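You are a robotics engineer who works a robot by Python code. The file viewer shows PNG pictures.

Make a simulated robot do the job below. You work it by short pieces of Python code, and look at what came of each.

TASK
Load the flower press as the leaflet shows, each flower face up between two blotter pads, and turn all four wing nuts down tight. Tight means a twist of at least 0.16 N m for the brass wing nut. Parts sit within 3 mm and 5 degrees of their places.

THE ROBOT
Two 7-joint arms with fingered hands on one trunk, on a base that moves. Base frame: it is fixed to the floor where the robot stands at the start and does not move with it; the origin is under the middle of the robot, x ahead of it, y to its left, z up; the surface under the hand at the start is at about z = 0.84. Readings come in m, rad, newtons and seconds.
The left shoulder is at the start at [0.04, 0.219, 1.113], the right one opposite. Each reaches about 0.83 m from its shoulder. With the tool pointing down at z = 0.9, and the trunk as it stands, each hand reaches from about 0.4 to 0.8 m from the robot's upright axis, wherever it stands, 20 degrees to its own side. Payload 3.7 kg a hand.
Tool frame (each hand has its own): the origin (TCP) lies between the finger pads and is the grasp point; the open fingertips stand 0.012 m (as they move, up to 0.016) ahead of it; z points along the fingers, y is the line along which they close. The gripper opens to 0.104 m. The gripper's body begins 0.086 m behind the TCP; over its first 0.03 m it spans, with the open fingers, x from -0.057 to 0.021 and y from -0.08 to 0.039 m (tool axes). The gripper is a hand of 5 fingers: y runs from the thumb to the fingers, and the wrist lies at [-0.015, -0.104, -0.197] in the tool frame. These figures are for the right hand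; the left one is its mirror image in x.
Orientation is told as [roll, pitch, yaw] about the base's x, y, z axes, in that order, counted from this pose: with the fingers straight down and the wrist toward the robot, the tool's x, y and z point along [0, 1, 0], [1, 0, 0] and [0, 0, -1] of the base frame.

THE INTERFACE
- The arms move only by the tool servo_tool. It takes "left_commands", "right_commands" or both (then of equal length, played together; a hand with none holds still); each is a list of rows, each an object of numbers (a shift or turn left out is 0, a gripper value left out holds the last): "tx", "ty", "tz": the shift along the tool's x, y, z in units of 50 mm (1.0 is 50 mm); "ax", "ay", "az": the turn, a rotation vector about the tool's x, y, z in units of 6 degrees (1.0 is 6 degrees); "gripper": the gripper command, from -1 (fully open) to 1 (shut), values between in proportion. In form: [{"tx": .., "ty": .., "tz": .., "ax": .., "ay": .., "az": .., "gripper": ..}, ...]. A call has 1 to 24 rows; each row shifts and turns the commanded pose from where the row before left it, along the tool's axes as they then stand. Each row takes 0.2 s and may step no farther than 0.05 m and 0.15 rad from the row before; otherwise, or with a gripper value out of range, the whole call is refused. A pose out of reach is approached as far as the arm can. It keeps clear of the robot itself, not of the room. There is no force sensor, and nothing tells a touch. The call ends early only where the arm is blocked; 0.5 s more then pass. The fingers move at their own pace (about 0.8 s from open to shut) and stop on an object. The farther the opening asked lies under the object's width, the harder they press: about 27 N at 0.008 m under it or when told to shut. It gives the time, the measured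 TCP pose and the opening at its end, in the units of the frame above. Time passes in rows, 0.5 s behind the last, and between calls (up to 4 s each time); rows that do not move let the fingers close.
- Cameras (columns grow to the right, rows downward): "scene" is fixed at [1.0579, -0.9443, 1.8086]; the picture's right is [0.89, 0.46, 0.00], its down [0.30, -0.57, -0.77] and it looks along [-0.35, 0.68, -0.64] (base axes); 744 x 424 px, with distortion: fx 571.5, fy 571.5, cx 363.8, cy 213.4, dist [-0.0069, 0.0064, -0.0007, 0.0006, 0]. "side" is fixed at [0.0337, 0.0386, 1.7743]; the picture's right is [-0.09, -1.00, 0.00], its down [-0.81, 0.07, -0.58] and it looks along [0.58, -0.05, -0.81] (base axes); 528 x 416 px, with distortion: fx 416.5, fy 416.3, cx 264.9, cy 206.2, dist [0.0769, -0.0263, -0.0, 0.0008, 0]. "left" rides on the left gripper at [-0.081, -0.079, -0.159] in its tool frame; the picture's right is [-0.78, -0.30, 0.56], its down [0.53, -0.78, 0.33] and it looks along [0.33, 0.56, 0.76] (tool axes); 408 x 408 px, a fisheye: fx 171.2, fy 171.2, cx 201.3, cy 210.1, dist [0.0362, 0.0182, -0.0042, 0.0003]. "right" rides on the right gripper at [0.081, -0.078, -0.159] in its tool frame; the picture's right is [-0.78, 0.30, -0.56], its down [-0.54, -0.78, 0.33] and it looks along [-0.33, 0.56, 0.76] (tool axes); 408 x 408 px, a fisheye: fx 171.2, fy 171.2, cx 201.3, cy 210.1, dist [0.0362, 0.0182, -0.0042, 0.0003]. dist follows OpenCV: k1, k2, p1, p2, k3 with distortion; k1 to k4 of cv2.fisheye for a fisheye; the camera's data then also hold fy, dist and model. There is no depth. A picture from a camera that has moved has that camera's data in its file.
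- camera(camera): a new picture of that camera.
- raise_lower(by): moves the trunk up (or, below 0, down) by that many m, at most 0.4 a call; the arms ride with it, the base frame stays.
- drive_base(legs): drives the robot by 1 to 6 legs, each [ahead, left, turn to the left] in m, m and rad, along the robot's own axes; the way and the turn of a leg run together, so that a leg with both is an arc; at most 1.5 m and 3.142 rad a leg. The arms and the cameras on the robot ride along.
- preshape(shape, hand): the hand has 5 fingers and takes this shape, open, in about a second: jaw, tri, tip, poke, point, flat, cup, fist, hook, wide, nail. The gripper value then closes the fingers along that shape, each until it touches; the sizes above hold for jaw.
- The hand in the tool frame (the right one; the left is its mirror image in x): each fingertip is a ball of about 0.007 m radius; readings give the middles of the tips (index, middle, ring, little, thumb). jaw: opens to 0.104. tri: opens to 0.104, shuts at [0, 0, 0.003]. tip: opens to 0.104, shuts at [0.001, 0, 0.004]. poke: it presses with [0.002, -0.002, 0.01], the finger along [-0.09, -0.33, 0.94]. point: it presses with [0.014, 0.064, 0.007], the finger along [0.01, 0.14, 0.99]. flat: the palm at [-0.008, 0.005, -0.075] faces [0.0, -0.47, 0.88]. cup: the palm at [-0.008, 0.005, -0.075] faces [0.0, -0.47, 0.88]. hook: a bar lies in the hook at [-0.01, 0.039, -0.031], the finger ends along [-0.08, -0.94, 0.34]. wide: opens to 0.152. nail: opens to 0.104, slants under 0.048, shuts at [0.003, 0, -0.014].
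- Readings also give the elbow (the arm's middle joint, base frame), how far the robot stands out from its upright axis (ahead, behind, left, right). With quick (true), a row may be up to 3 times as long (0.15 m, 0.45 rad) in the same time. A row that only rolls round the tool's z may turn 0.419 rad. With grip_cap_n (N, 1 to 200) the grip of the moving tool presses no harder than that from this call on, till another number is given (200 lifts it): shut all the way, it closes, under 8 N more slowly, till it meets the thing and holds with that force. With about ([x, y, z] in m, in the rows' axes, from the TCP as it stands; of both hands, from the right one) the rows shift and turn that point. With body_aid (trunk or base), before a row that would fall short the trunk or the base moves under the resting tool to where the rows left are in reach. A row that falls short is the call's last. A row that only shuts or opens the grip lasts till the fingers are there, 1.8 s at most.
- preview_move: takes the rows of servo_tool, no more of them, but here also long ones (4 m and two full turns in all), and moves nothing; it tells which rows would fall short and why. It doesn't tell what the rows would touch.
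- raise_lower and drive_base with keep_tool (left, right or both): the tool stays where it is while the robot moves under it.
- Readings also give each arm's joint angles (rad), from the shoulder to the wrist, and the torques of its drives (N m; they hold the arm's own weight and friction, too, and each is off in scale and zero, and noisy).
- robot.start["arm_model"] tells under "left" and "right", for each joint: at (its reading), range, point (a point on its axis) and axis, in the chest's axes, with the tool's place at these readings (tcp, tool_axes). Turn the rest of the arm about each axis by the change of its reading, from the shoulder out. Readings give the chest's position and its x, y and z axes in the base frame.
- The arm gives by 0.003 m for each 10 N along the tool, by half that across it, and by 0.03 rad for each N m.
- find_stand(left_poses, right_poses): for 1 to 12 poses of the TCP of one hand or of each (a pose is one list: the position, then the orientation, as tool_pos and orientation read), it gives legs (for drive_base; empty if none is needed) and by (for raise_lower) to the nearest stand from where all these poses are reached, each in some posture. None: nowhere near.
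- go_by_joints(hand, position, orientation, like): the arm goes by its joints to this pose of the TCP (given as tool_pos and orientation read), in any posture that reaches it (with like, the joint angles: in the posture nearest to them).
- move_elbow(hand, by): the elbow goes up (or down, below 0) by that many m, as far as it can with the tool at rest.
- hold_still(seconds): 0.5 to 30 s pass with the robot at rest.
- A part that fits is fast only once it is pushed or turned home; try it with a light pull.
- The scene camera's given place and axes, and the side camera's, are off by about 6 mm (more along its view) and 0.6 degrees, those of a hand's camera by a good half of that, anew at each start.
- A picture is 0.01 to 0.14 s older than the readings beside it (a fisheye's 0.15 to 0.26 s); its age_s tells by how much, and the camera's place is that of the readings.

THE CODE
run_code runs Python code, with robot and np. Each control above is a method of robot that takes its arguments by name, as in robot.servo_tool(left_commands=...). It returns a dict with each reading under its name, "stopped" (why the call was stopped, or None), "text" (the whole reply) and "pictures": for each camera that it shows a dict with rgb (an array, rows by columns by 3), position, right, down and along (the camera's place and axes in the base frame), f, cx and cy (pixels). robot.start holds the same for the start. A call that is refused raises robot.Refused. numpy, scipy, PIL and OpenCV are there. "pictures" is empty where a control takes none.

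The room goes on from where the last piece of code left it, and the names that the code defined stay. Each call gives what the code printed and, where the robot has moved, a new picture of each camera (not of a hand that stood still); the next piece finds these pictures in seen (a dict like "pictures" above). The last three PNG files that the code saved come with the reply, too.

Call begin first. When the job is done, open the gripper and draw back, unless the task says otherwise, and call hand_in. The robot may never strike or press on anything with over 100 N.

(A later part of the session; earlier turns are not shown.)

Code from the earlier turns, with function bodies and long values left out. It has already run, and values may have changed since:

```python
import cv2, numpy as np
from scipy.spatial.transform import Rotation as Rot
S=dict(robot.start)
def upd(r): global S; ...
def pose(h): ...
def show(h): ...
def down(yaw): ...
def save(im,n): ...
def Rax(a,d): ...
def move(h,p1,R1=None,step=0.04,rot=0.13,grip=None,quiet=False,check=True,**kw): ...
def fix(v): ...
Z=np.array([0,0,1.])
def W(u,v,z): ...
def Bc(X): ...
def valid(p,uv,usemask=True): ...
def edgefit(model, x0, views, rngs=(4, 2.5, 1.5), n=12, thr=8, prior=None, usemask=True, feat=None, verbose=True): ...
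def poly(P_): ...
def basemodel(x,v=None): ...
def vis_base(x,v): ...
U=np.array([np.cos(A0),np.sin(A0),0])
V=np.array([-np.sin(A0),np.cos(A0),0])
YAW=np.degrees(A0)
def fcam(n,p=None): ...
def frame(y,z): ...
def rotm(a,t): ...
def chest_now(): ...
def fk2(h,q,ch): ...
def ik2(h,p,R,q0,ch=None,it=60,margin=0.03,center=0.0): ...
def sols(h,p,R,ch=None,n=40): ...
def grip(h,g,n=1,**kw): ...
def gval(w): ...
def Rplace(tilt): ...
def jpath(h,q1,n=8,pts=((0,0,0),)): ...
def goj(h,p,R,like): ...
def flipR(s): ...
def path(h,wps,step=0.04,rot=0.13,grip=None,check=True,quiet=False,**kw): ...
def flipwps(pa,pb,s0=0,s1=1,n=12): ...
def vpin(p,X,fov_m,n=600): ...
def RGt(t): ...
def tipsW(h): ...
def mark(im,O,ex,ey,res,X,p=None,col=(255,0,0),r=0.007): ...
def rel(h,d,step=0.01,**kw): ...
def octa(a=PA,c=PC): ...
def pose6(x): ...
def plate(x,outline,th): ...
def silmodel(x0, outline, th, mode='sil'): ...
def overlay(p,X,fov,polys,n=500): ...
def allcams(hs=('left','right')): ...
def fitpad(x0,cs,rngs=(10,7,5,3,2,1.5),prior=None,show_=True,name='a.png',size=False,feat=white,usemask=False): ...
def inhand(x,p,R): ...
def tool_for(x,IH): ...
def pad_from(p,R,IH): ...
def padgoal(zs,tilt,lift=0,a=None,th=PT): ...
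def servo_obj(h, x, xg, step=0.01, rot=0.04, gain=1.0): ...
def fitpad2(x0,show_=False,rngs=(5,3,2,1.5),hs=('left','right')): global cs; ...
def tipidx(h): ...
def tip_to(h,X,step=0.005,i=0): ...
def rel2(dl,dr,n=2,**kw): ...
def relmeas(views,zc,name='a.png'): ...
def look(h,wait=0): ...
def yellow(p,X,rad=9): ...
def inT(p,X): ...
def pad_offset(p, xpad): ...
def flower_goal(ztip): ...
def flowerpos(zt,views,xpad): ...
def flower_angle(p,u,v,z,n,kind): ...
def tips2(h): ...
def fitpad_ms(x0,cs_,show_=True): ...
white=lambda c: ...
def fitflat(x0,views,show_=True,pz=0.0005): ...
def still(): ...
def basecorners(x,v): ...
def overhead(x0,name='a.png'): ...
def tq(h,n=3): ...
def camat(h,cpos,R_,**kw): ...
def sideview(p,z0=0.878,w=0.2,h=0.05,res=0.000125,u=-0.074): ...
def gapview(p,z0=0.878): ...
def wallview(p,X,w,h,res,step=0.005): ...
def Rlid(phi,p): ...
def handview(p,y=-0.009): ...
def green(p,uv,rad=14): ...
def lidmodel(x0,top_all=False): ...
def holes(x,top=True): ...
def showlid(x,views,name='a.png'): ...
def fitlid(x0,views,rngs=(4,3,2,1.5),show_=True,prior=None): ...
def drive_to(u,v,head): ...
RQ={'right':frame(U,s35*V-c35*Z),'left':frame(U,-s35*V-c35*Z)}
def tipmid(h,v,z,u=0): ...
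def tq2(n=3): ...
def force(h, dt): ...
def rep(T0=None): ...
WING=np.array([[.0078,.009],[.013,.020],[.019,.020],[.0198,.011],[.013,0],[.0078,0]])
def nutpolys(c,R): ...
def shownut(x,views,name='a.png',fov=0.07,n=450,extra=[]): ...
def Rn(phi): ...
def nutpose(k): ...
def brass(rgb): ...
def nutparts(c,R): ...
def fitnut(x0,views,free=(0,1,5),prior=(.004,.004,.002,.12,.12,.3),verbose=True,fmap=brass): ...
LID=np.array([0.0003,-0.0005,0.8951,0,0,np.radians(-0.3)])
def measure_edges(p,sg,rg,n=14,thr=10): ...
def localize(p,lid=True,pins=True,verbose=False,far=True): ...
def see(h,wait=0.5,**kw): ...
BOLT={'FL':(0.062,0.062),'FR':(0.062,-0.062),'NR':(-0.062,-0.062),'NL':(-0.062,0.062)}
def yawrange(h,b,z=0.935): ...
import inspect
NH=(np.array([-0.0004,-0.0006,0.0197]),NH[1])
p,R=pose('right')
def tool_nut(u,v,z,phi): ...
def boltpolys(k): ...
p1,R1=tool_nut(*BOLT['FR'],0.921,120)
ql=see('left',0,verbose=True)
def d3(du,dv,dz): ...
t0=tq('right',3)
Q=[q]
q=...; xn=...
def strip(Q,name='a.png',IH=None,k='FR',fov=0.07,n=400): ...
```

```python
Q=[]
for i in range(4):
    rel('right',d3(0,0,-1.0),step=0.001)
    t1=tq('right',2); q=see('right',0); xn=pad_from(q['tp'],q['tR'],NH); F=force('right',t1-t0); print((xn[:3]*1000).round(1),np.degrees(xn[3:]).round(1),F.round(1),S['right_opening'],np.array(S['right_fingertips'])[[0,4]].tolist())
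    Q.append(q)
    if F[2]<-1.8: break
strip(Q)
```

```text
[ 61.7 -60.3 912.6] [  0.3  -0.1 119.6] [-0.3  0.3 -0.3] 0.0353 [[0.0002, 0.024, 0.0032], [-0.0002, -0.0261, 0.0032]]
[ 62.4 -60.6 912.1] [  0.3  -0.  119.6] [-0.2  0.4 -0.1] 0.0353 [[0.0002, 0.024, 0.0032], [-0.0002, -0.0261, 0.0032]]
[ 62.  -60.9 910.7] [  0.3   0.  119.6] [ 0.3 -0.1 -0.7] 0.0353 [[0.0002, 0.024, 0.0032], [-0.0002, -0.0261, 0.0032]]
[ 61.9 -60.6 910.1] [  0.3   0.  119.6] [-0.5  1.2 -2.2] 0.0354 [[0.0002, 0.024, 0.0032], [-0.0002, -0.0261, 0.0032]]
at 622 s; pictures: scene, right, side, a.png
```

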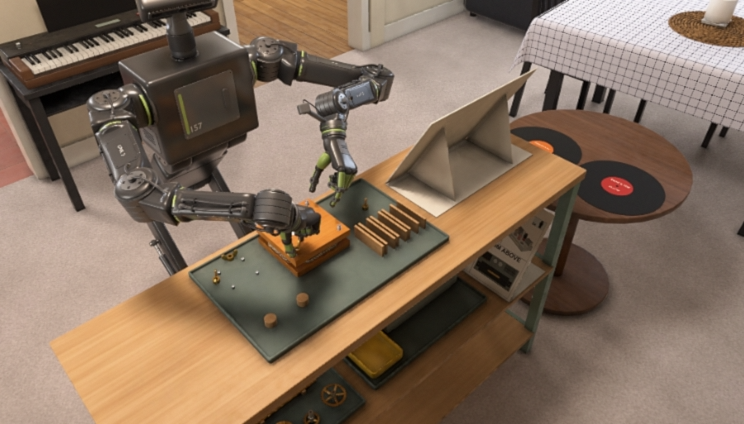

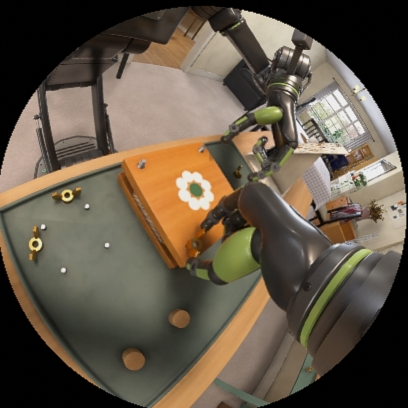

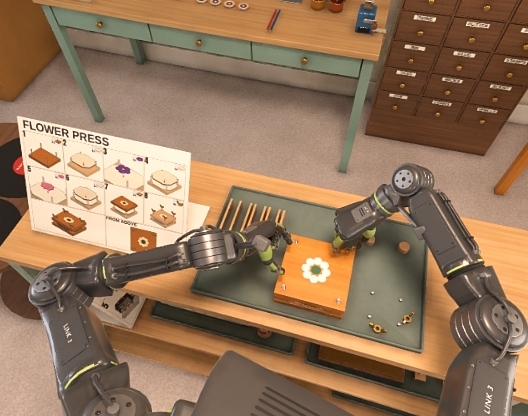

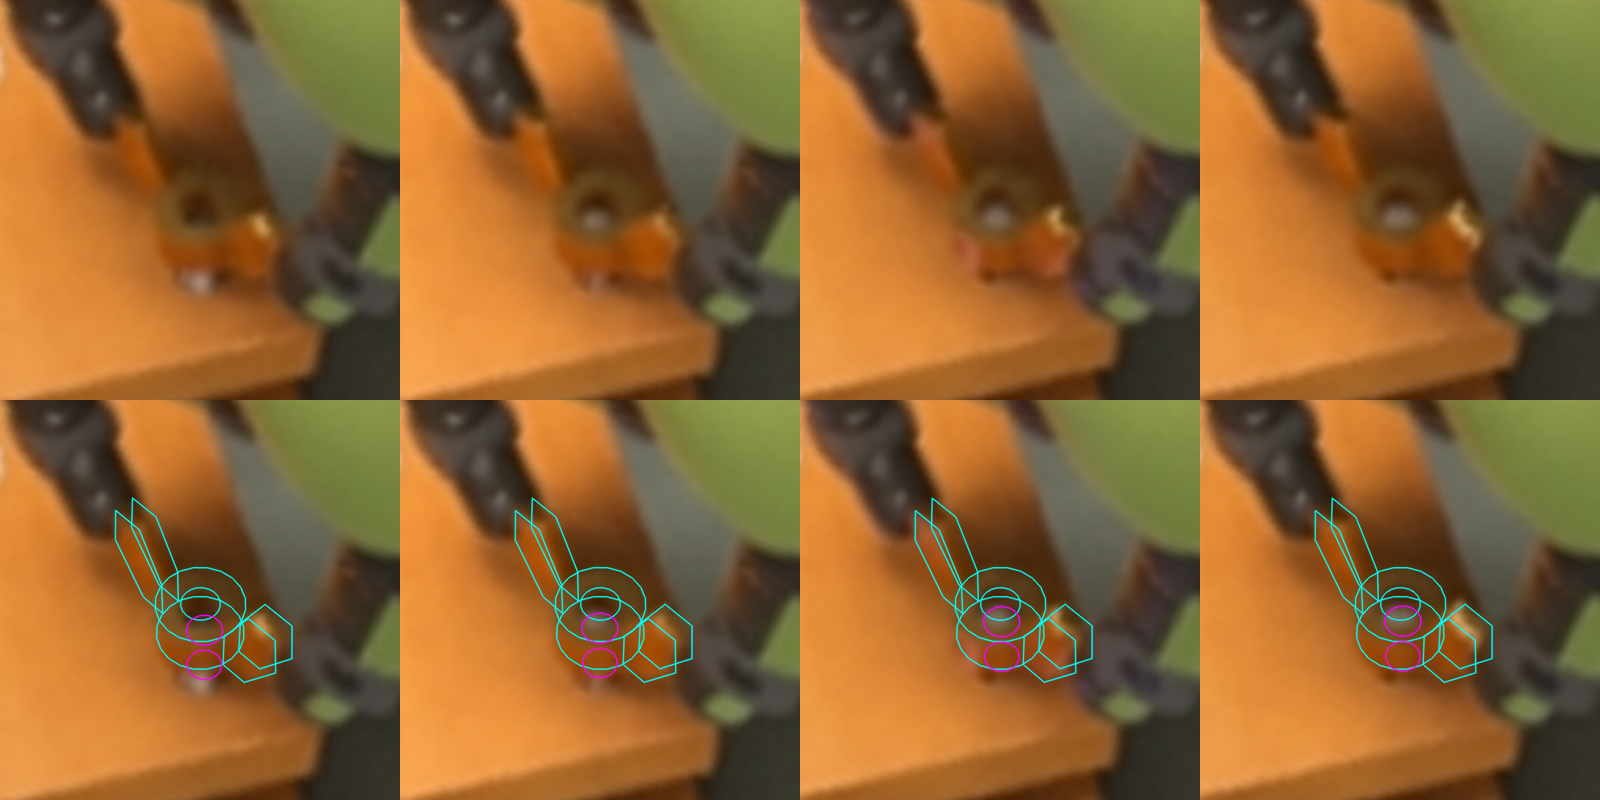

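```python
def spinrows(c_tool,ax_tool,dphi,dz,step=0.13):
    n=max(1,int(np.ceil(abs(np.radians(dphi))/step))); rv=ax_tool*np.radians(dphi)/n; dR=Rot.from_rotvec(rv).as_matrix()
    t=(c_tool-dR@c_tool+ax_tool*dz/n)/0.05; a=rv/np.radians(6)
    return [dict(tx=float(t[0]),ty=float(t[1]),tz=float(t[2]),ax=float(a[0]),ay=float(a[1]),az=float(a[2]))]*n
def play(h,rows,**kw):
    for i in range(0,len(rows),24):
        r=upd(robot.servo_tool(**{h+'_commands':rows[i:i+24]},**kw))
        if r.get('stopped') or 'short' in r['text']:
            print('!!',[l for l in r['text'].split('\n') if 'short' in l or 'block' in l]); return False
    return True
rel('right',d3(0,-0.6,0),step=0.001)
q=see('right',0.5); xn=pad_from(q['tp'],q['tR'],NH); print((xn[:3]*1000).round(1))
AX=Rn(0).T@Z
CT=NH[0]+Rn(120).T@d3(0,-0.7,0); print(CT,AX)
Q=[q]
for i in range(3):
    ok=play('right',spinrows(CT,AX,-45,-0.00015))
    q=see('right',0.5); xn=pad_from(q['tp'],q['tR'],NH); print((xn[:3]*1000).round(1),np.degrees(xn[3:]).round(1),S['right_opening'],S['right_joint torques'],S['right_joint angles']); Q.append(q)
    if not ok: break
strip(Q)
```

```text
[ 62.7 -61.4 911.5]
[-0.0001 -0.0012  0.0197] [ 0.      0.0209 -0.9998]
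[ 62.6 -61.7 910.4] [ 0.3  0.1 74.3] 0.0356 [15.88, -0.11, 7.73, 0.53, 0.22, 0.64, 0.06] [1.482, 0.588, -1.401, 1.459, 1.791, -1.084, -0.51]
[ 62.6 -62.  910.6] [ 0.4  0.1 29.3] 0.0337 [14.79, -0.82, 7.72, 0.29, -0.36, 0.61, 0.04] [1.6, 0.628, -1.564, 1.775, 1.171, -1.061, 0.735]
[ 63.3 -62.  908.9] [  0.4   0.1 -15.6] 0.0337 [15.08, 0.26, 7.07, 0.7, -0.7, -0.02, 0.07] [1.634, 0.421, -1.607, 1.758, 0.958, -1.569, 1.609]
at 630 s; pictures: scene, right, side, a.png
```

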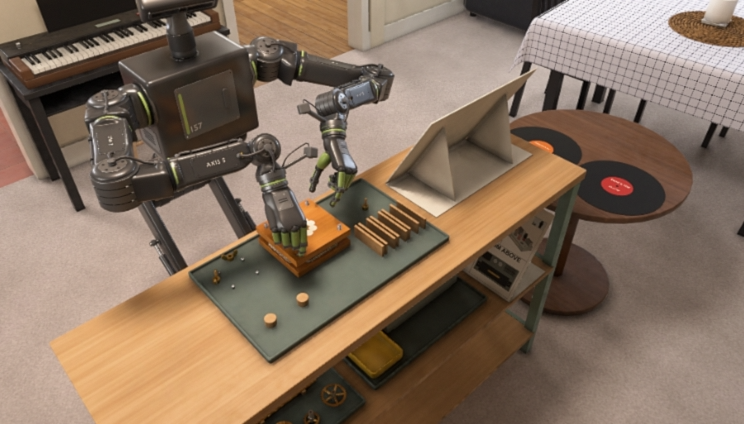

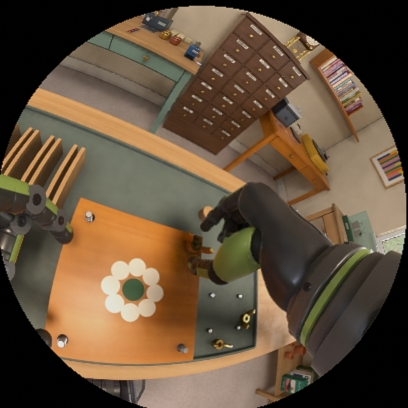

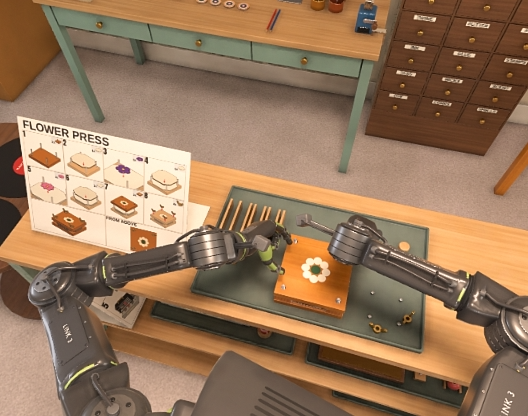

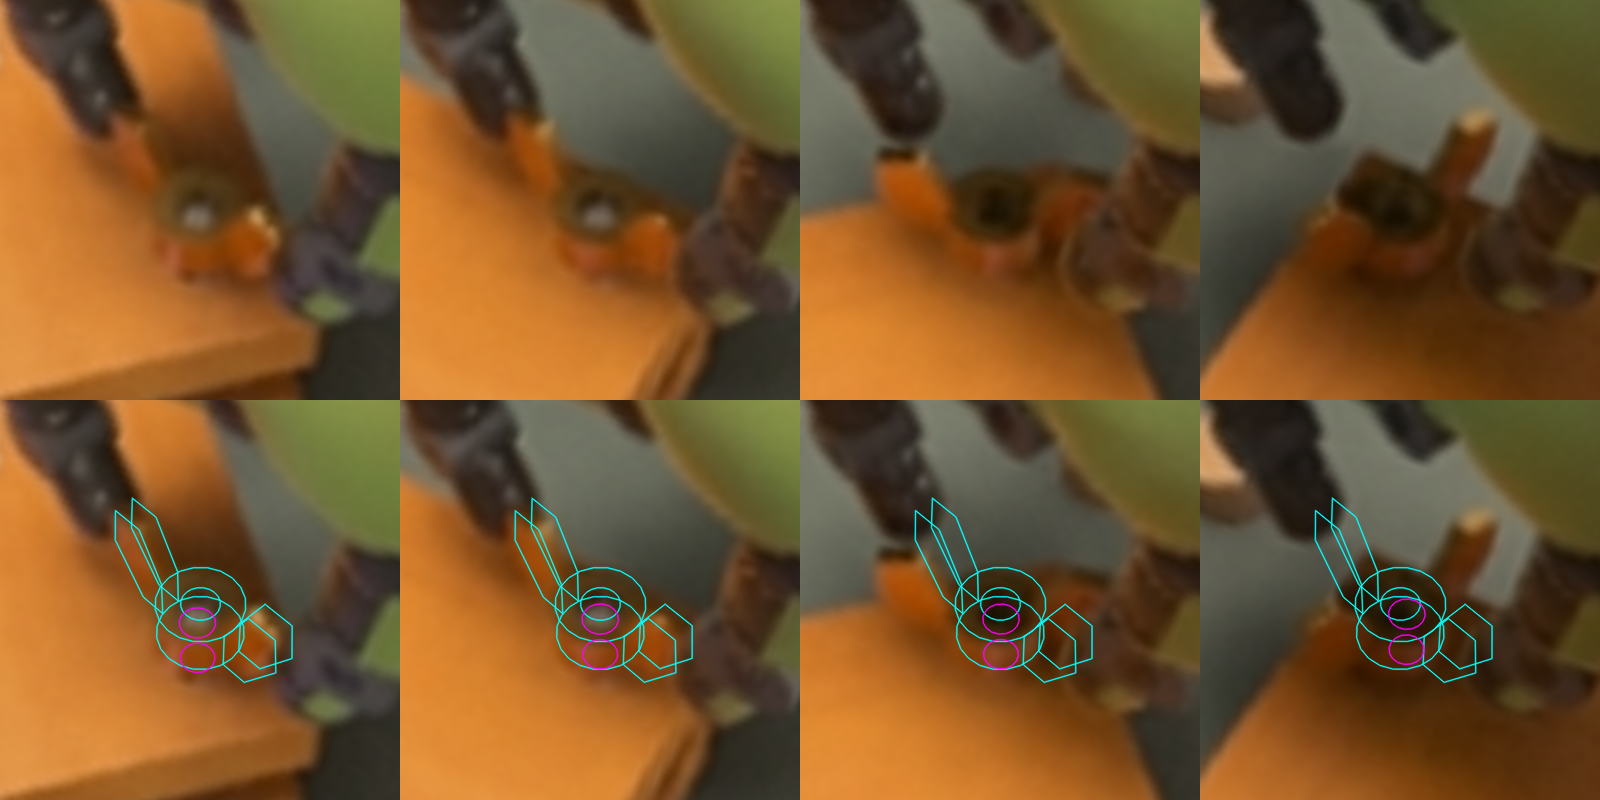

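```python
grip('right',gval(0.054),2)
rel('right',d3(0,0,25),step=0.008)
move('left',W(-0.01,0.13,0.98),RQ['left'])
QA=[]
for (u,v,z,a) in [(0.075,-0.09,0.955,-20),(0.09,-0.09,0.945,30),(0.10,-0.06,0.945,80),(0.10,-0.03,0.95,125)]:
    move('right',W(u,v,z),Rn(a),quiet=True); QA.append(see('right',0.5))
xA=np.array([*BOLT['FR'],0.909,0,0,np.radians(70)])
shownut(xA,QA,fov=0.06,n=450)
```

```text
left pos [0.4887 0.0068 0.9792] ori [-0.607 -0.019 -0.346] open 0.061 q [1.148, 1.061, -1.0, 2.194, 1.134, -1.054, 1.33] t 633.7
Traceback (most recent call last):
  File "code111", line 6, in <module>
    move('right',W(u,v,z),Rn(a),quiet=True); QA.append(see('right',0.5))
    ~~~~^^^^^^^^^^^^^^^^^^^^^^^^^^^^^^^^^^^
  File "code10", line 15, in move
    if check and (e[0]>0.008 or e[1]>0.04): raise RuntimeError('not reached %s'%(e,))
                                            ^^^^^^^^^^^^^^^^^^^^^^^^^^^^^^^^^^^^^^^^^
RuntimeError: not reached (np.float64(0.0026680163238623827), np.float64(0.05051906953929712))
at 643 s; pictures: scene, right, left, side
```

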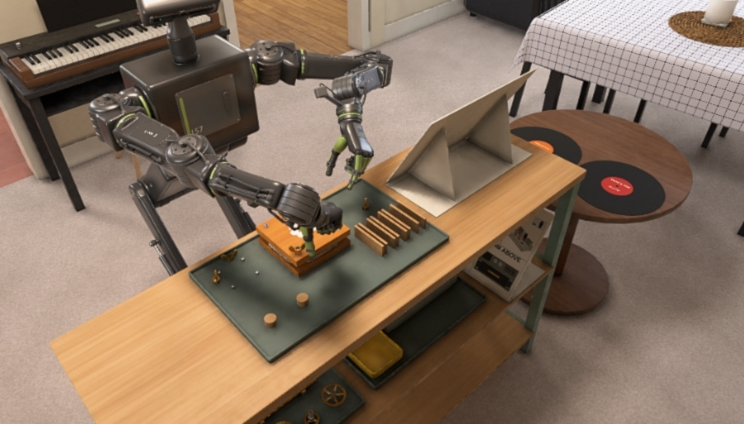

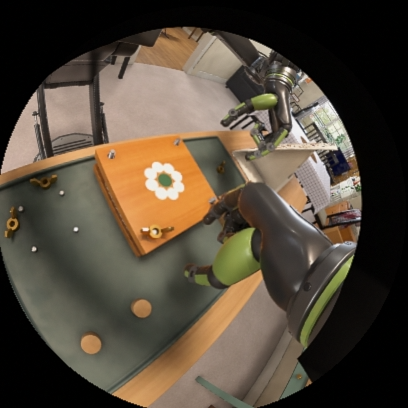

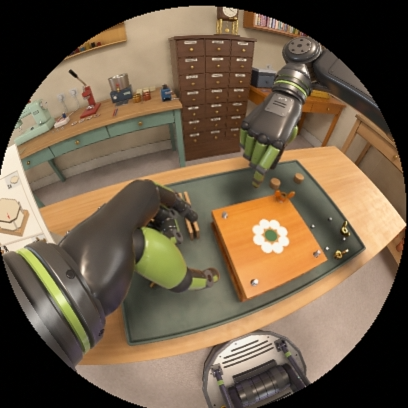

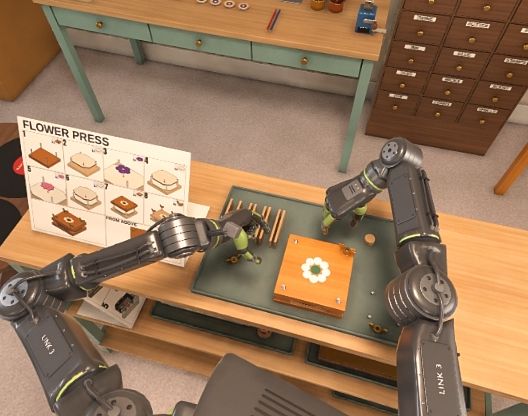

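```python
show('right'); print(S['right_joint torques']); print(S['text'][:900])
move('right',W(0.09,-0.07,0.955),Rn(70))
xA=np.array([*BOLT['FR'],0.909,0,0,np.radians(70)])
shownut(xA,QA,fov=0.06,n=500)
```

```text
right pos [ 0.5374 -0.1817  0.9494] ori [-0.003 -0.02   1.776] open 0.053 q [1.618, -0.072, -1.309, 0.208, 1.986, -1.82, -1.742] t 642.9
[19.23, -0.66, 2.48, 2.06, 0.71, -0.04, 0.16]
t: 642.9
left_tool_pos: [0.4884, 0.0061, 0.9795]
left_orientation: [-0.606, -0.019, -0.345]
left_opening: 0.061
left_shape: tip
left_fingertips: [[0.0006, 0.0375, 0.0035], [0.0097, -0.0036, -0.0473], [0.0259, -0.0077, -0.0554], [0.0372, -0.0076, -0.0607], [0.0001, -0.0381, 0.0029]]
left_joint angles: [1.185, 1.058, -1.004, 2.192, 1.161, -1.075, 1.333]
left_joint torques: [10.32, 2.94, 7.2, 0.79, -0.27, 0.83, 0.06]
left_elbow: [0.3685, 0.4351, 1.0453]
right_tool_pos: [0.5374, -0.1817, 0.9494]
right_orientation: [-0.003, -0.02, 1.776]
right_opening: 0.053
right_shape: tip
right_fingertips: [[-0.0001, 0.0341, 0.004], [-0.0086, -0.0041, -0.0465], [-0.0247, -0.0073, -0.0553], [-0.036, -0.0091, -0.0624], [-0.0003, -0.0349, 0.0025]]
right_joint angles: [1.618, -0.072, -1.309, 0.208, 1.986, -1.82, -1.742]
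right_joint torques: [19.23, -0.66, 2.48, 2.06, 0.71, -0.04, 0.16]
right_elbow: [0.2792, -0
right pos [ 0.5119 -0.2105  0.9567] ori [-0.001 -0.02   0.87 ] open 0.053 q [1.496, 0.552, -1.328, 1.37, 1.747, -1.15, -0.457] t 644.7
at 645 s; pictures: scene, right, side, a.png
```

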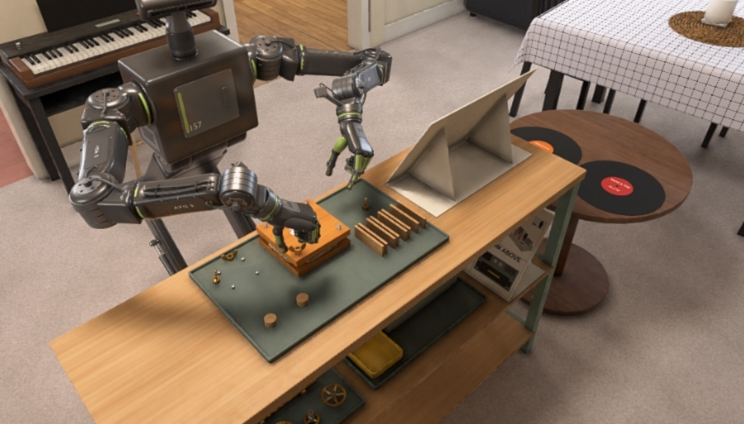

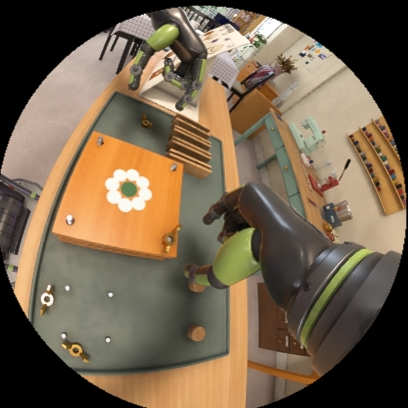

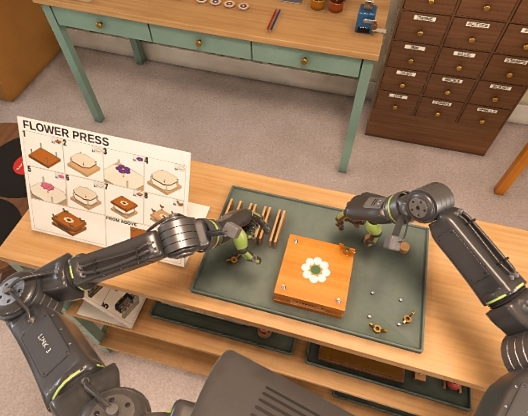

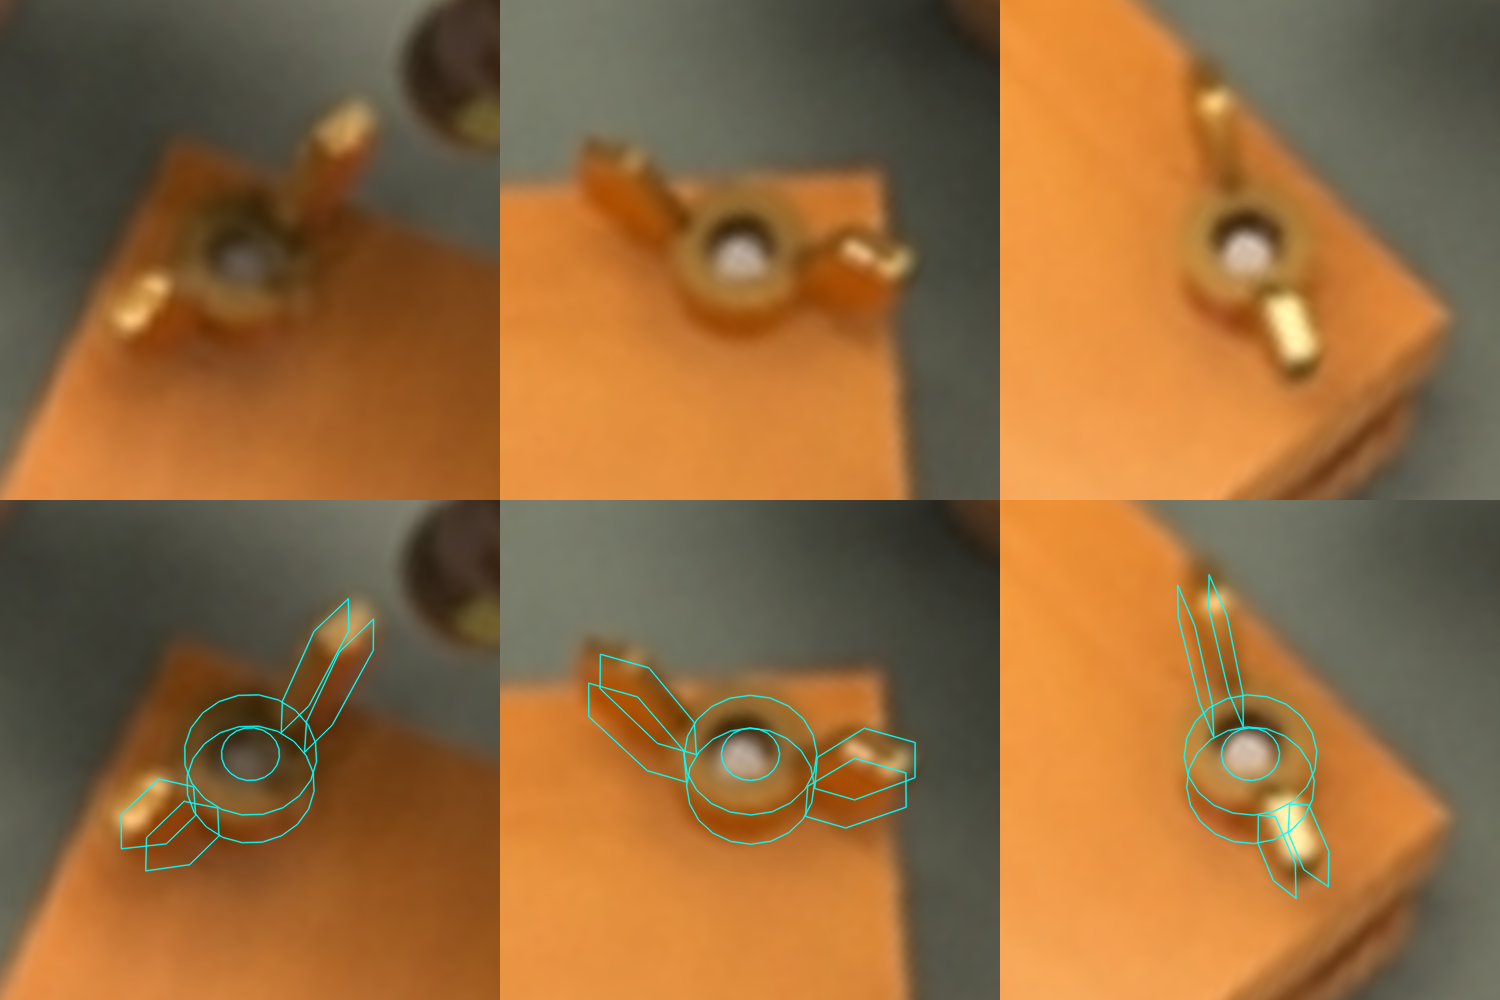

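```python
print(WING*1000)
move('right',W(0.07,-0.09,0.975),Rn(30))
r=upd(robot.preshape(shape='poke',hand='right')); print(r['text'][-900:])
upd(robot.hold_still(seconds=0.5)); print(S['right_fingertips'],S['right_opening'])
```

```text
[[ 7.8  9. ]
 [13.  20. ]
 [19.  20. ]
 [19.8 11. ]
 [13.   0. ]
 [ 7.8  0. ]]
right pos [ 0.487  -0.2274  0.9736] ori [ 0.001 -0.021  0.166] open 0.053 q [1.595, 0.688, -1.438, 1.756, 1.251, -1.148, 0.607] t 646.5
381, 0.0029]]
left_joint angles: [1.143, 1.065, -1.012, 2.194, 1.122, -1.042, 1.333]
left_joint torques: [11.57, 2.63, 7.29, 0.39, -0.36, 0.69, 0.13]
left_elbow: [0.365, 0.4382, 1.0578]
right_tool_pos: [0.4866, -0.227, 0.9735]
right_orientation: [0.001, -0.021, 0.166]
right_opening: 0.0
right_shape: poke
right_fingertips: [[0.0019, 0.0051, 0.0041], [-0.0094, -0.0033, -0.0413], [-0.0246, -0.0075, -0.0498], [-0.0391, -0.0094, -0.0549], [0.0105, 0.001, -0.0383]]
right_joint angles: [1.595, 0.688, -1.438, 1.758, 1.25, -1.148, 0.609]
right_joint torques: [15.1, -0.26, 8.01, 0.43, -0.31, 0.58, 0.07]
right_elbow: [0.1486, -0.4354, 1.1279]
trunk travel left (down, up): [-0.354, 0.117]
robot x, y, heading: [0.0121, 0.0461, -0.353]
stands out: [0.593, 0.371, 0.562, 0.473]
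chest position: [0.0123, 0.047, 1.1162]
chest axes: [[0.938, -0.3468, -0.002], [0.3468, 0.938, -0.0004], [0.002, -0.0003, 1.0]]
[[0.0018, 0.0008, 0.0031], [-0.0089, -0.0031, -0.0475], [-0.0252, -0.0073, -0.0546], [-0.0373, -0.0088, -0.061], [0.0065, -0.003, -0.0414]] 0.0
at 649 s; pictures: scene, right, side
```

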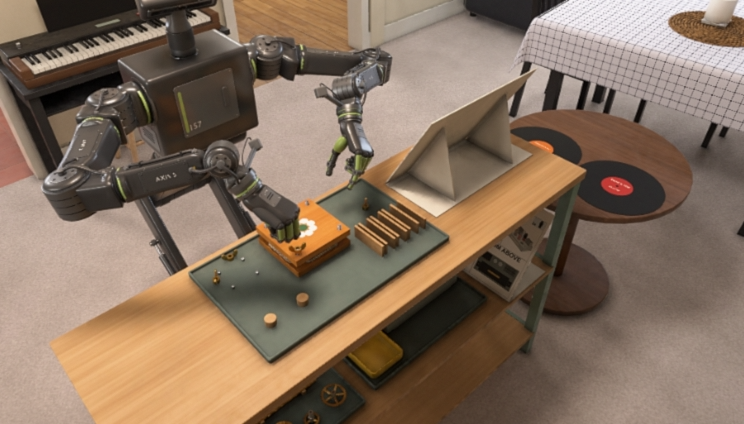

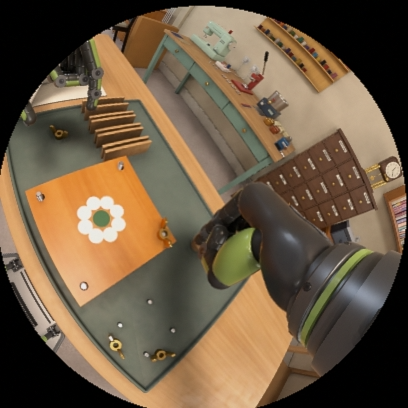

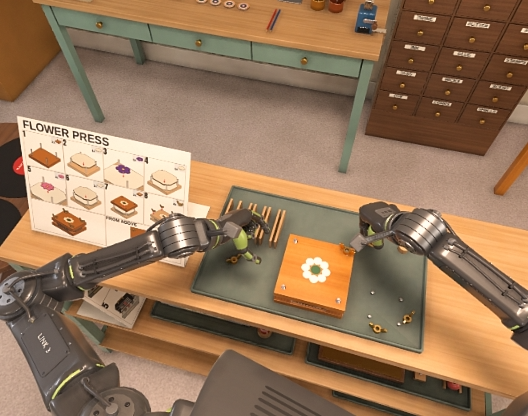

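```python
PK={'right':np.array([0.0018,0.0008,0.0031]),'left':np.array([-0.0018,0.0008,0.0031])}
def Rp(phi,tilt=-13): return down(YAW+phi)@Rax([1,0,0],tilt)
def circ(k,ang,z,r=0.0175): u,v=BOLT[k]; a=np.radians(ang); return W(u+r*np.cos(a),v+r*np.sin(a),z)
def ballW(h):
    p,R=pose(h); return Bc(p+R@np.array(S[h+'_fingertips'][0]))
RP=Rp(20)
move('right',circ('FR',330,0.95)-RP@PK['right'],RP,quiet=True)
q=see('right',0.5,verbose=True)
move('right',circ('FR',330,0.9245)-RP@PK['right'],RP,step=0.008,quiet=True)
q=see('right',0.5,verbose=True); print(ballW('right')*1000,Bc(circ('FR',330,0.9245))*1000)
def arcrows(h,k,a0,a1,z0,z1,R,r0=0.0175,r1=None,da=15,d0=None):
    r1=r0 if r1 is None else r1
    n=max(1,int(np.ceil(abs(a1-a0)/da-1e-6))); P=[circ(k,a0+(a1-a0)*i/n,z0+(z1-z0)*i/n,r0+(r1-r0)*i/n) for i in range(n+1)]
    rows=[]
    for i in range(n):
        t=R.T@(P[i+1]-P[i]+(d0 if (i==0 and d0 is not None) else 0))/0.05; rows.append(dict(tx=float(t[0]),ty=float(t[1]),tz=float(t[2])))
    return rows
a=330; play('right',arcrows('right','FR',330,300,.9245,.9245,RP)); a=300
t0=tq('right',3); Q=[see('right',0)]; print(ballW('right')*1000,Bc(circ('FR',a,0.9245))*1000)
for i in range(4):
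    play('right',arcrows('right','FR',a,a-14,.9245,.9245,RP)); a-=14
    t1=tq('right',2); q=see('right',0); Q.append(q); F=force('right',t1-t0)
    print(a,(ballW('right')*1000).round(1),(Bc(circ('FR',a,0.9245))*1000).round(1),F.round(1),S['right_fingertips'][0])
    if np.linalg.norm(F[:2])>5: break
def nutstrip(Q,k,z=0.91,angs=None,name='a.png',fov=0.07,n=360):
    ims=[]
    for i,q in enumerate(Q):
        x=np.array([*BOLT[k],z,0,0,np.radians(angs[i] if angs is not None else 0)]); c,R=pose6(x); pl_=[(o,(0,255,255)) for o in nutpolys(c,R)]
        ims.append(np.vstack([overlay(q,c+R@[0,0,.01],fov,pp,n) for pp in([],pl_)]))
    save(np.hstack(ims),name)
nutstrip(Q,'FR',0.9105,[66,66,59,45,31])
```

```text
loc right far 119 pins 3 edge 48 dpos [-0.9 -0.5 -1. ] drot [-1.2  0.9 -1.3]
loc right far 91 pins 3 edge 42 dpos [-1.5 -0.7 -0.2] drot [-0.8 -0.2 -0.9]
[ 77.7399 -71.4528 925.1508] [ 77.1554 -70.75   924.5   ]
[ 71.7525 -77.4031 925.9202] [ 70.75   -77.1554 924.5   ]
286 [ 67.9 -79.6 925.7] [ 66.8 -78.8 924.5] [-0.4 -0.5  0.3] [0.0018, 0.0008, 0.0031]
272 [ 63.3 -80.8 925.6] [ 62.6 -79.5 924.5] [ 0.2  0.1 -0.3] [0.0018, 0.0008, 0.0031]
258 [ 57.4 -79.1 926.2] [ 58.4 -79.1 924.5] [-1.7  0.2 -0.4] [0.0034, -0.0006, 0.0018]
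244 [ 48.5 -80.3 926.5] [ 54.3 -77.7 924.5] [-0.4  1.  -0.4] [0.0032, -0.0052, 0.0007]
at 662 s; pictures: scene, right, side, a.png
```

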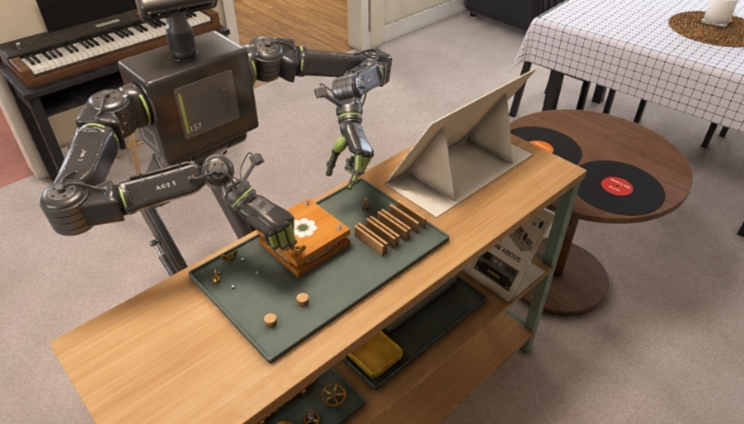

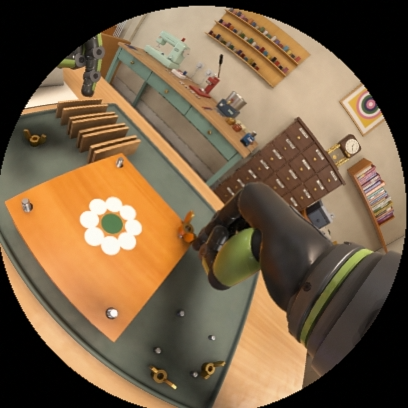

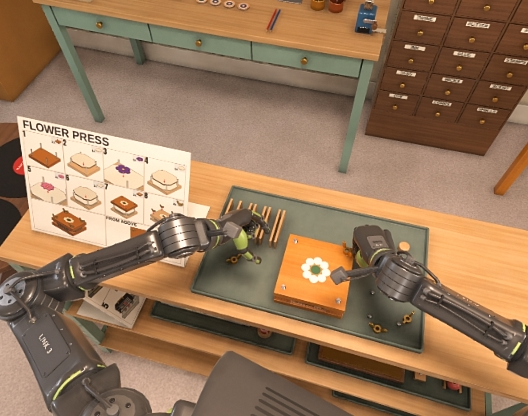

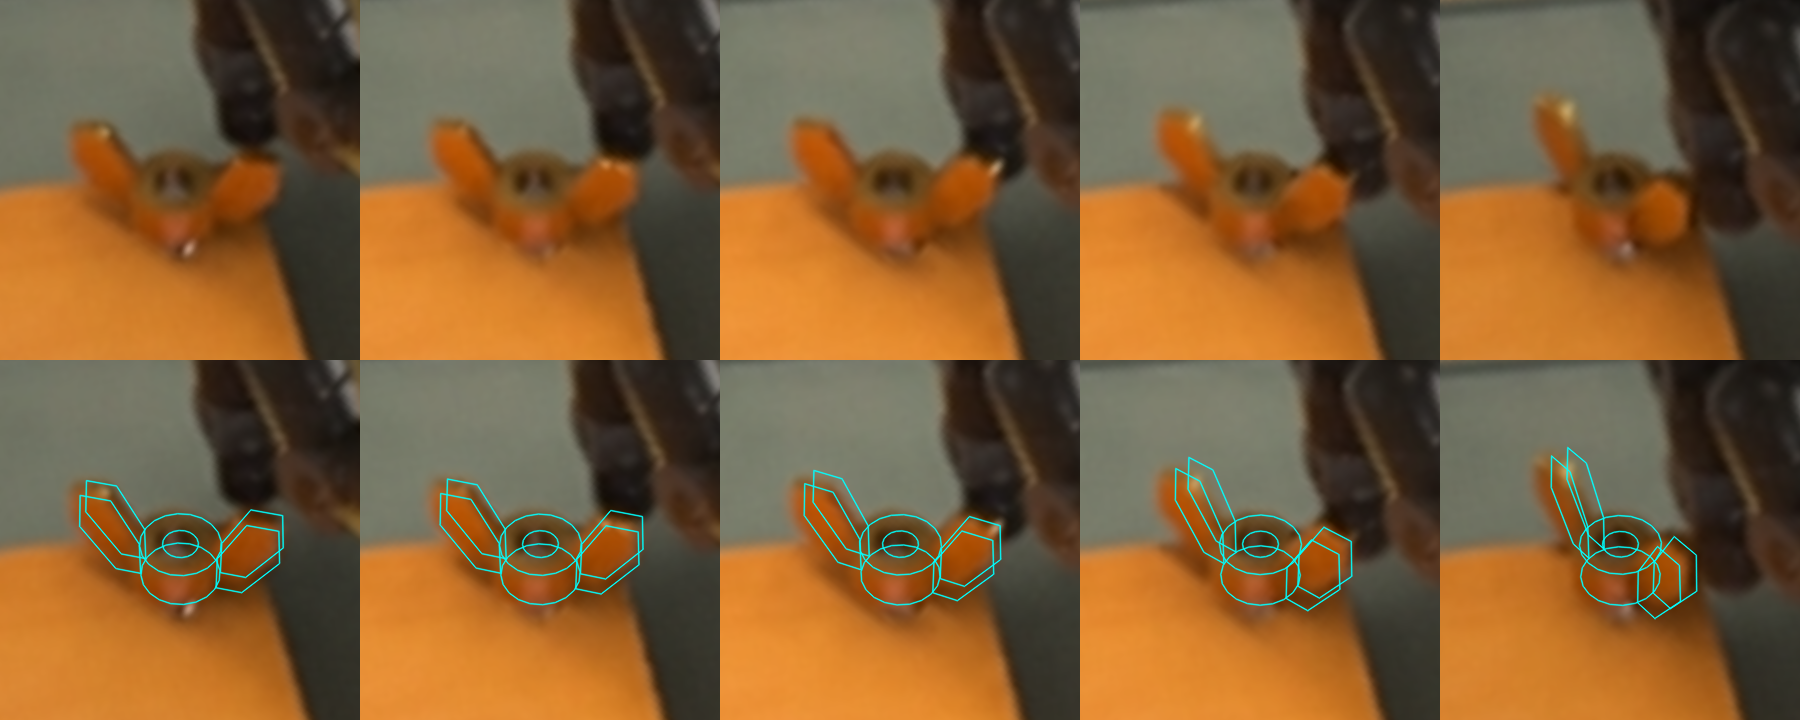

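```python
def tipstrip(Q,tips,name='a.png',n=360,fov=0.08):
    ims=[]
    for q,t in zip(Q,tips):
        X=q['tp']+q['tR']@np.array([0,0,-0.005]); c=q['tp']+q['tR']@np.array(t); d=c-q['position']; d/=np.linalg.norm(d); e1=np.cross(d,Z); e1/=np.linalg.norm(e1); e2=np.cross(d,e1)
        o=np.array([c+0.007*(e1*np.cos(a)+e2*np.sin(a)) for a in np.linspace(0,6.28,24)])
        im=overlay(q,X,fov,[],n); im=(255*(im/255.)**0.6).astype(np.uint8)
        ims.append(np.vstack([im,overlay(q,X,fov,[(o,(0,255,255))],n)]))
    save(np.hstack(ims),name)
upd(robot.hold_still(seconds=1)); print(S['right_fingertips'],S['right_opening'])
q=see('right',0)
tipstrip([Q[0],Q[2],Q[3],Q[4],q],[PK['right'],PK['right'],[0.0034,-0.0006,0.0018],[0.0032,-0.0052,0.0007],S['right_fingertips'][0]])
```

```text
[[0.0039, -0.0058, 0.0009], [-0.0089, -0.0031, -0.0475], [-0.0252, -0.0073, -0.0546], [-0.0373, -0.0088, -0.061], [0.0065, -0.003, -0.0414]] 0.0
at 663 s; pictures: scene, side, a.png
```

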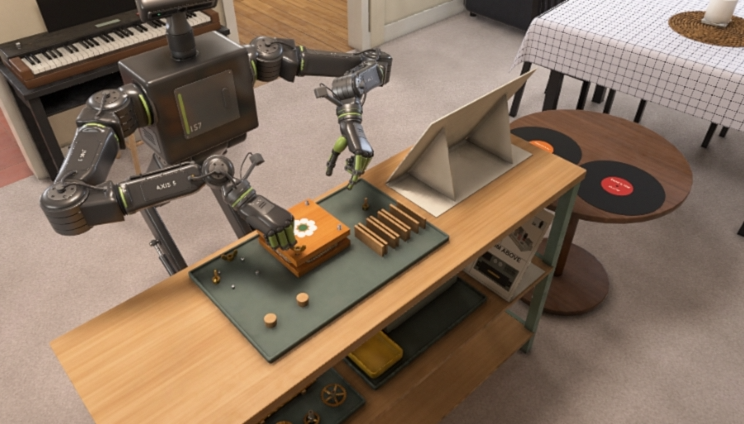

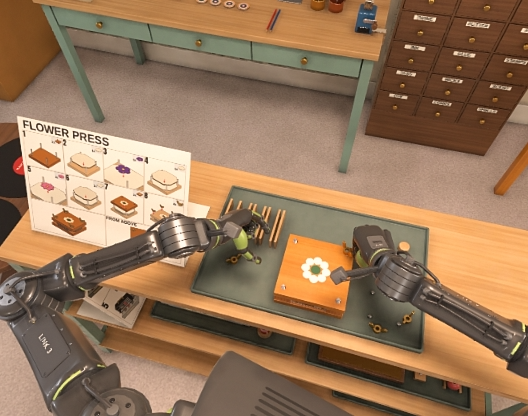

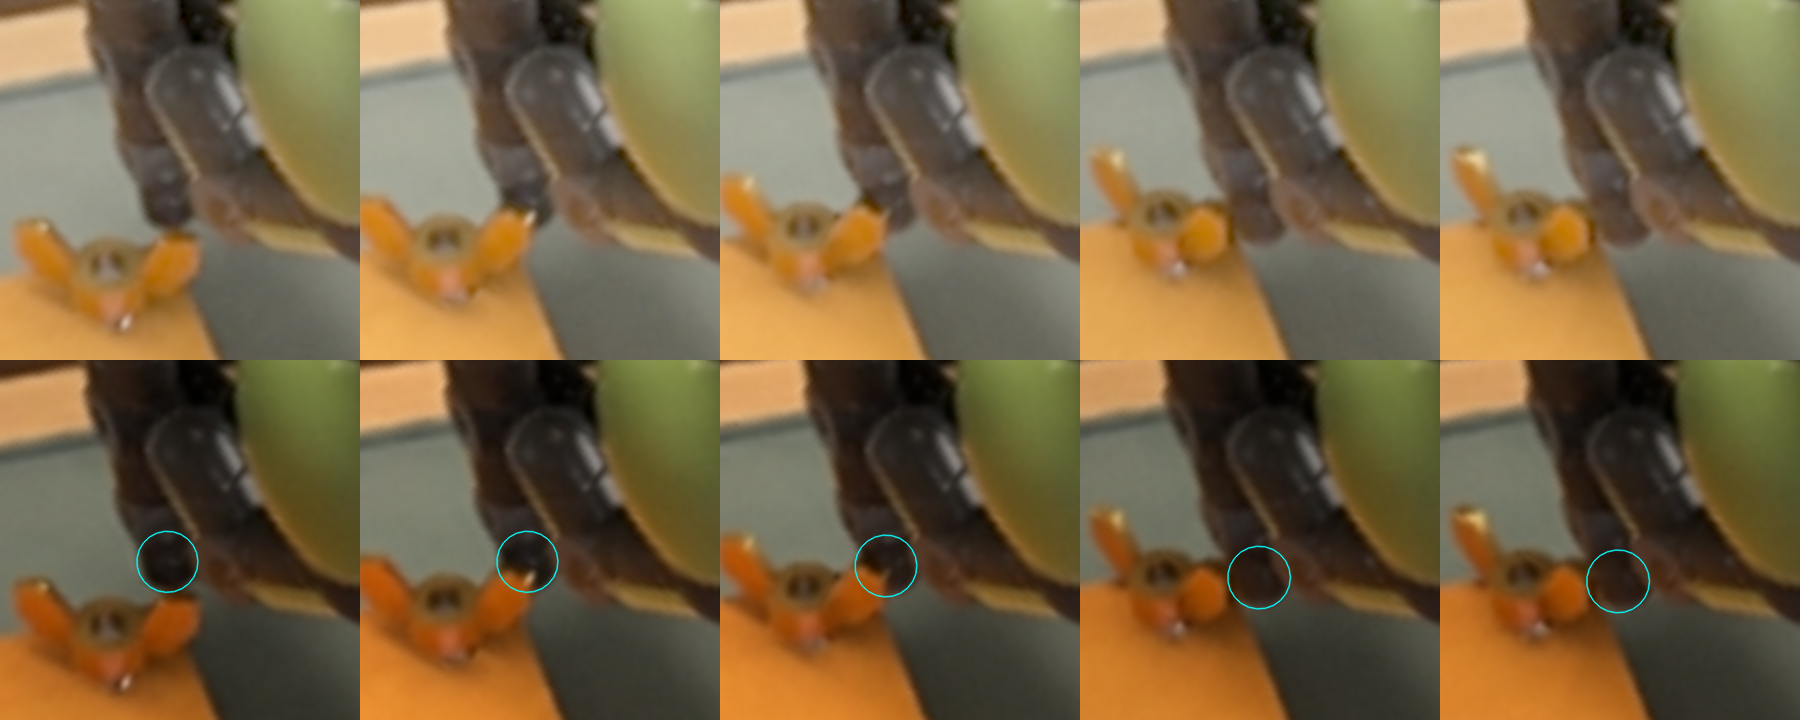

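```python
grip('right',-1,2); print(S['right_fingertips'][0])
upd(robot.hold_still(seconds=1)); print(S['right_fingertips'][0])
q=see('right',0); print((ballW('right')*1000).round(1),(Bc(circ('FR',a,0.9245))*1000).round(1))
Q=[q]; A=[a]; T=[S['right_fingertips'][0]]
for i in range(4):
    play('right',arcrows('right','FR',a,a-20,.9245,.9245,RP,r0=0.0175 if i==0 else 0.0165,r1=0.0165,da=10)); a-=20
    t1=tq('right',2); q=see('right',0); Q.append(q); A.append(a); T.append(S['right_fingertips'][0]); F=force('right',t1-t0)
    print(a,(ballW('right')*1000).round(1),(Bc(circ('FR',a,0.9245,0.0165))*1000).round(1),F.round(1),S['right_fingertips'][0])
    if np.linalg.norm(F[:2])>5: break
nutstrip(Q,'FR',0.9105,[x-30 for x in A])
```

```text
[0.0035, -0.0051, 0.0007]
[0.0033, -0.0066, 0.0006]
[ 46.9 -80.2 926.4] [ 54.3 -77.7 924.5]
224 [ 48.8 -74.9 926.5] [ 50.1 -73.5 924.5] [ 0.8  1.7 -1.1] [0.0018, 0.0004, 0.0024]
204 [ 45.6 -71.3 925.9] [ 46.9 -68.7 924.5] [-0.8  2.6 -1.3] [0.0017, -0.0008, 0.0027]
184 [ 41.6 -64.5 926.8] [ 45.5 -63.2 924.5] [ 1.   1.2 -1.2] [0.0028, -0.0008, 0.0021]
164 [ 44.1 -58.3 926.2] [ 46.1 -57.5 924.5] [ 3.1  1.5 -1.1] [0.0021, 0.0013, 0.0033]
at 672 s; pictures: scene, right, side, a.png
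```

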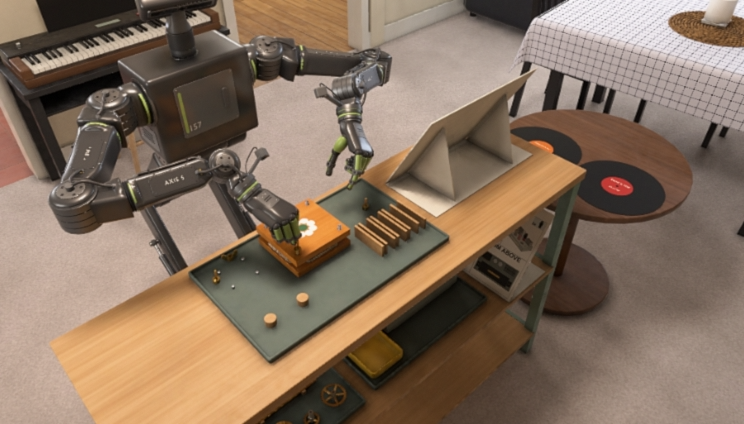

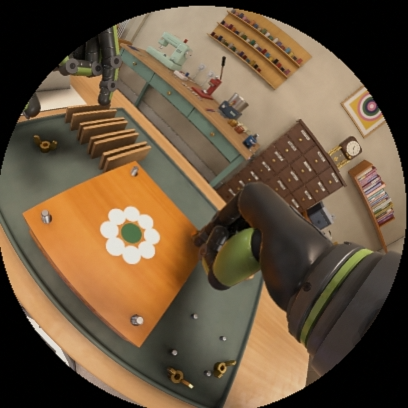

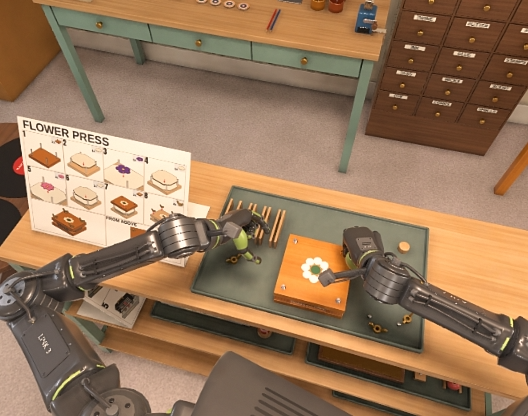

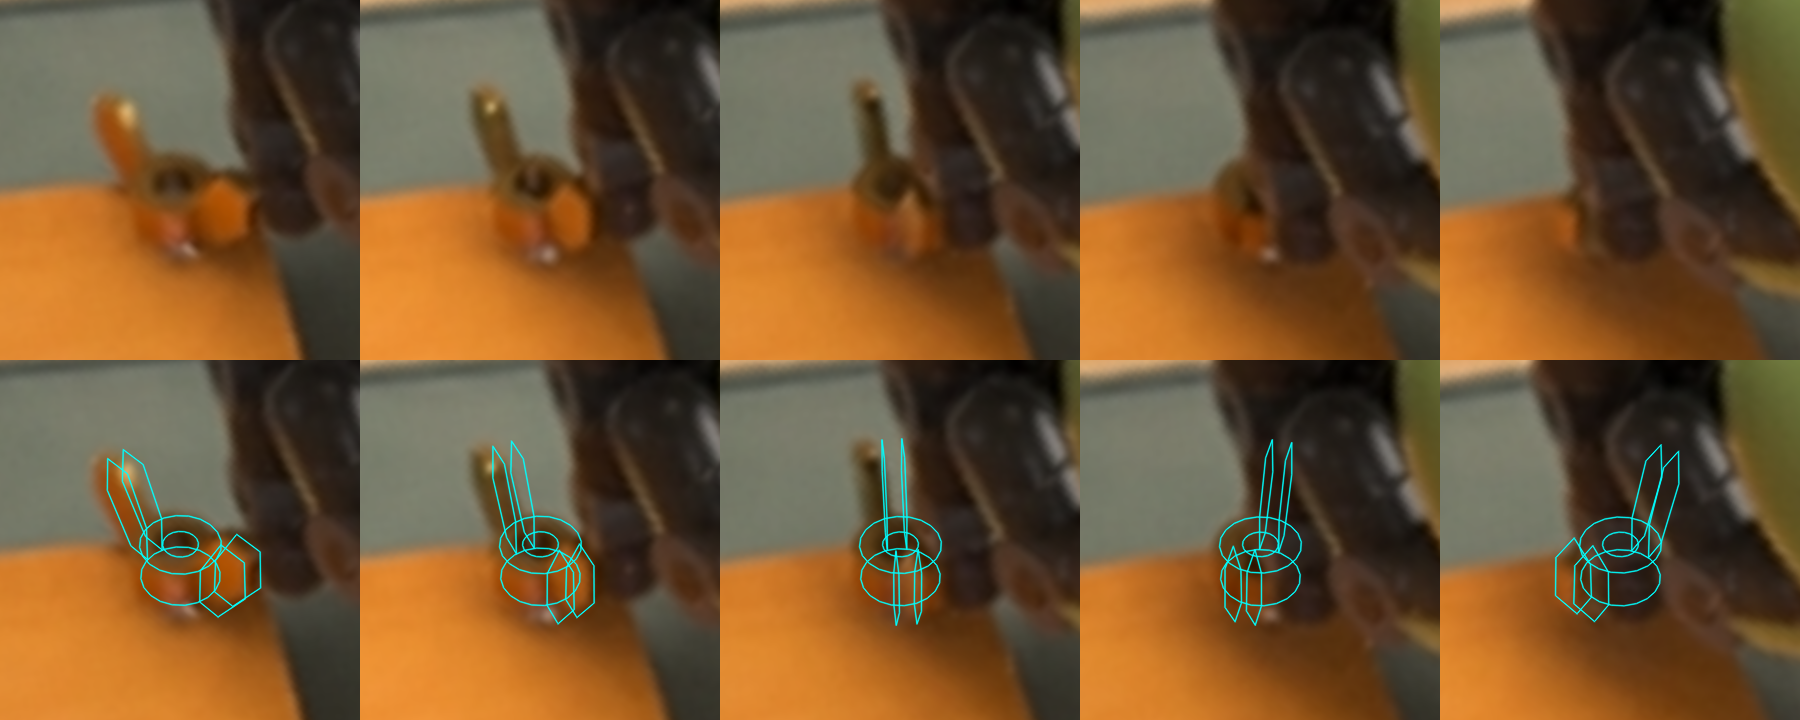

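```python
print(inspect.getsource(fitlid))
print('LID',LID[:3]*1000,np.degrees(LID[3:]))
for q in QA+Q:
    q0=localize(q,lid=False); x=fitlid(LID,[q0],free=(0,1,5),verbose=False) if 'free' in inspect.signature(fitlid).parameters or True else None
    print(np.round(x[:3]*1000,1),np.degrees(x[3:]).round(2))
```

```text
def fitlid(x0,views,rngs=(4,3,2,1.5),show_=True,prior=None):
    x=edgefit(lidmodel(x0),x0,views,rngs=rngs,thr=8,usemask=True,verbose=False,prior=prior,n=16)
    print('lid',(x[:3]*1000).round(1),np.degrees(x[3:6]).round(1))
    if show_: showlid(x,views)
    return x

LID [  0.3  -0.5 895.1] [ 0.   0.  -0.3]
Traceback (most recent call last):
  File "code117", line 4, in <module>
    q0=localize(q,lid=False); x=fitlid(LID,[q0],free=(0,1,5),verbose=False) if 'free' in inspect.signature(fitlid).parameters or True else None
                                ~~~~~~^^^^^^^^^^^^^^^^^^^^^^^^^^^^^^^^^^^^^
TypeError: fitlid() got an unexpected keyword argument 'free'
at 672 s; pictures: none, as the robot has not moved
```

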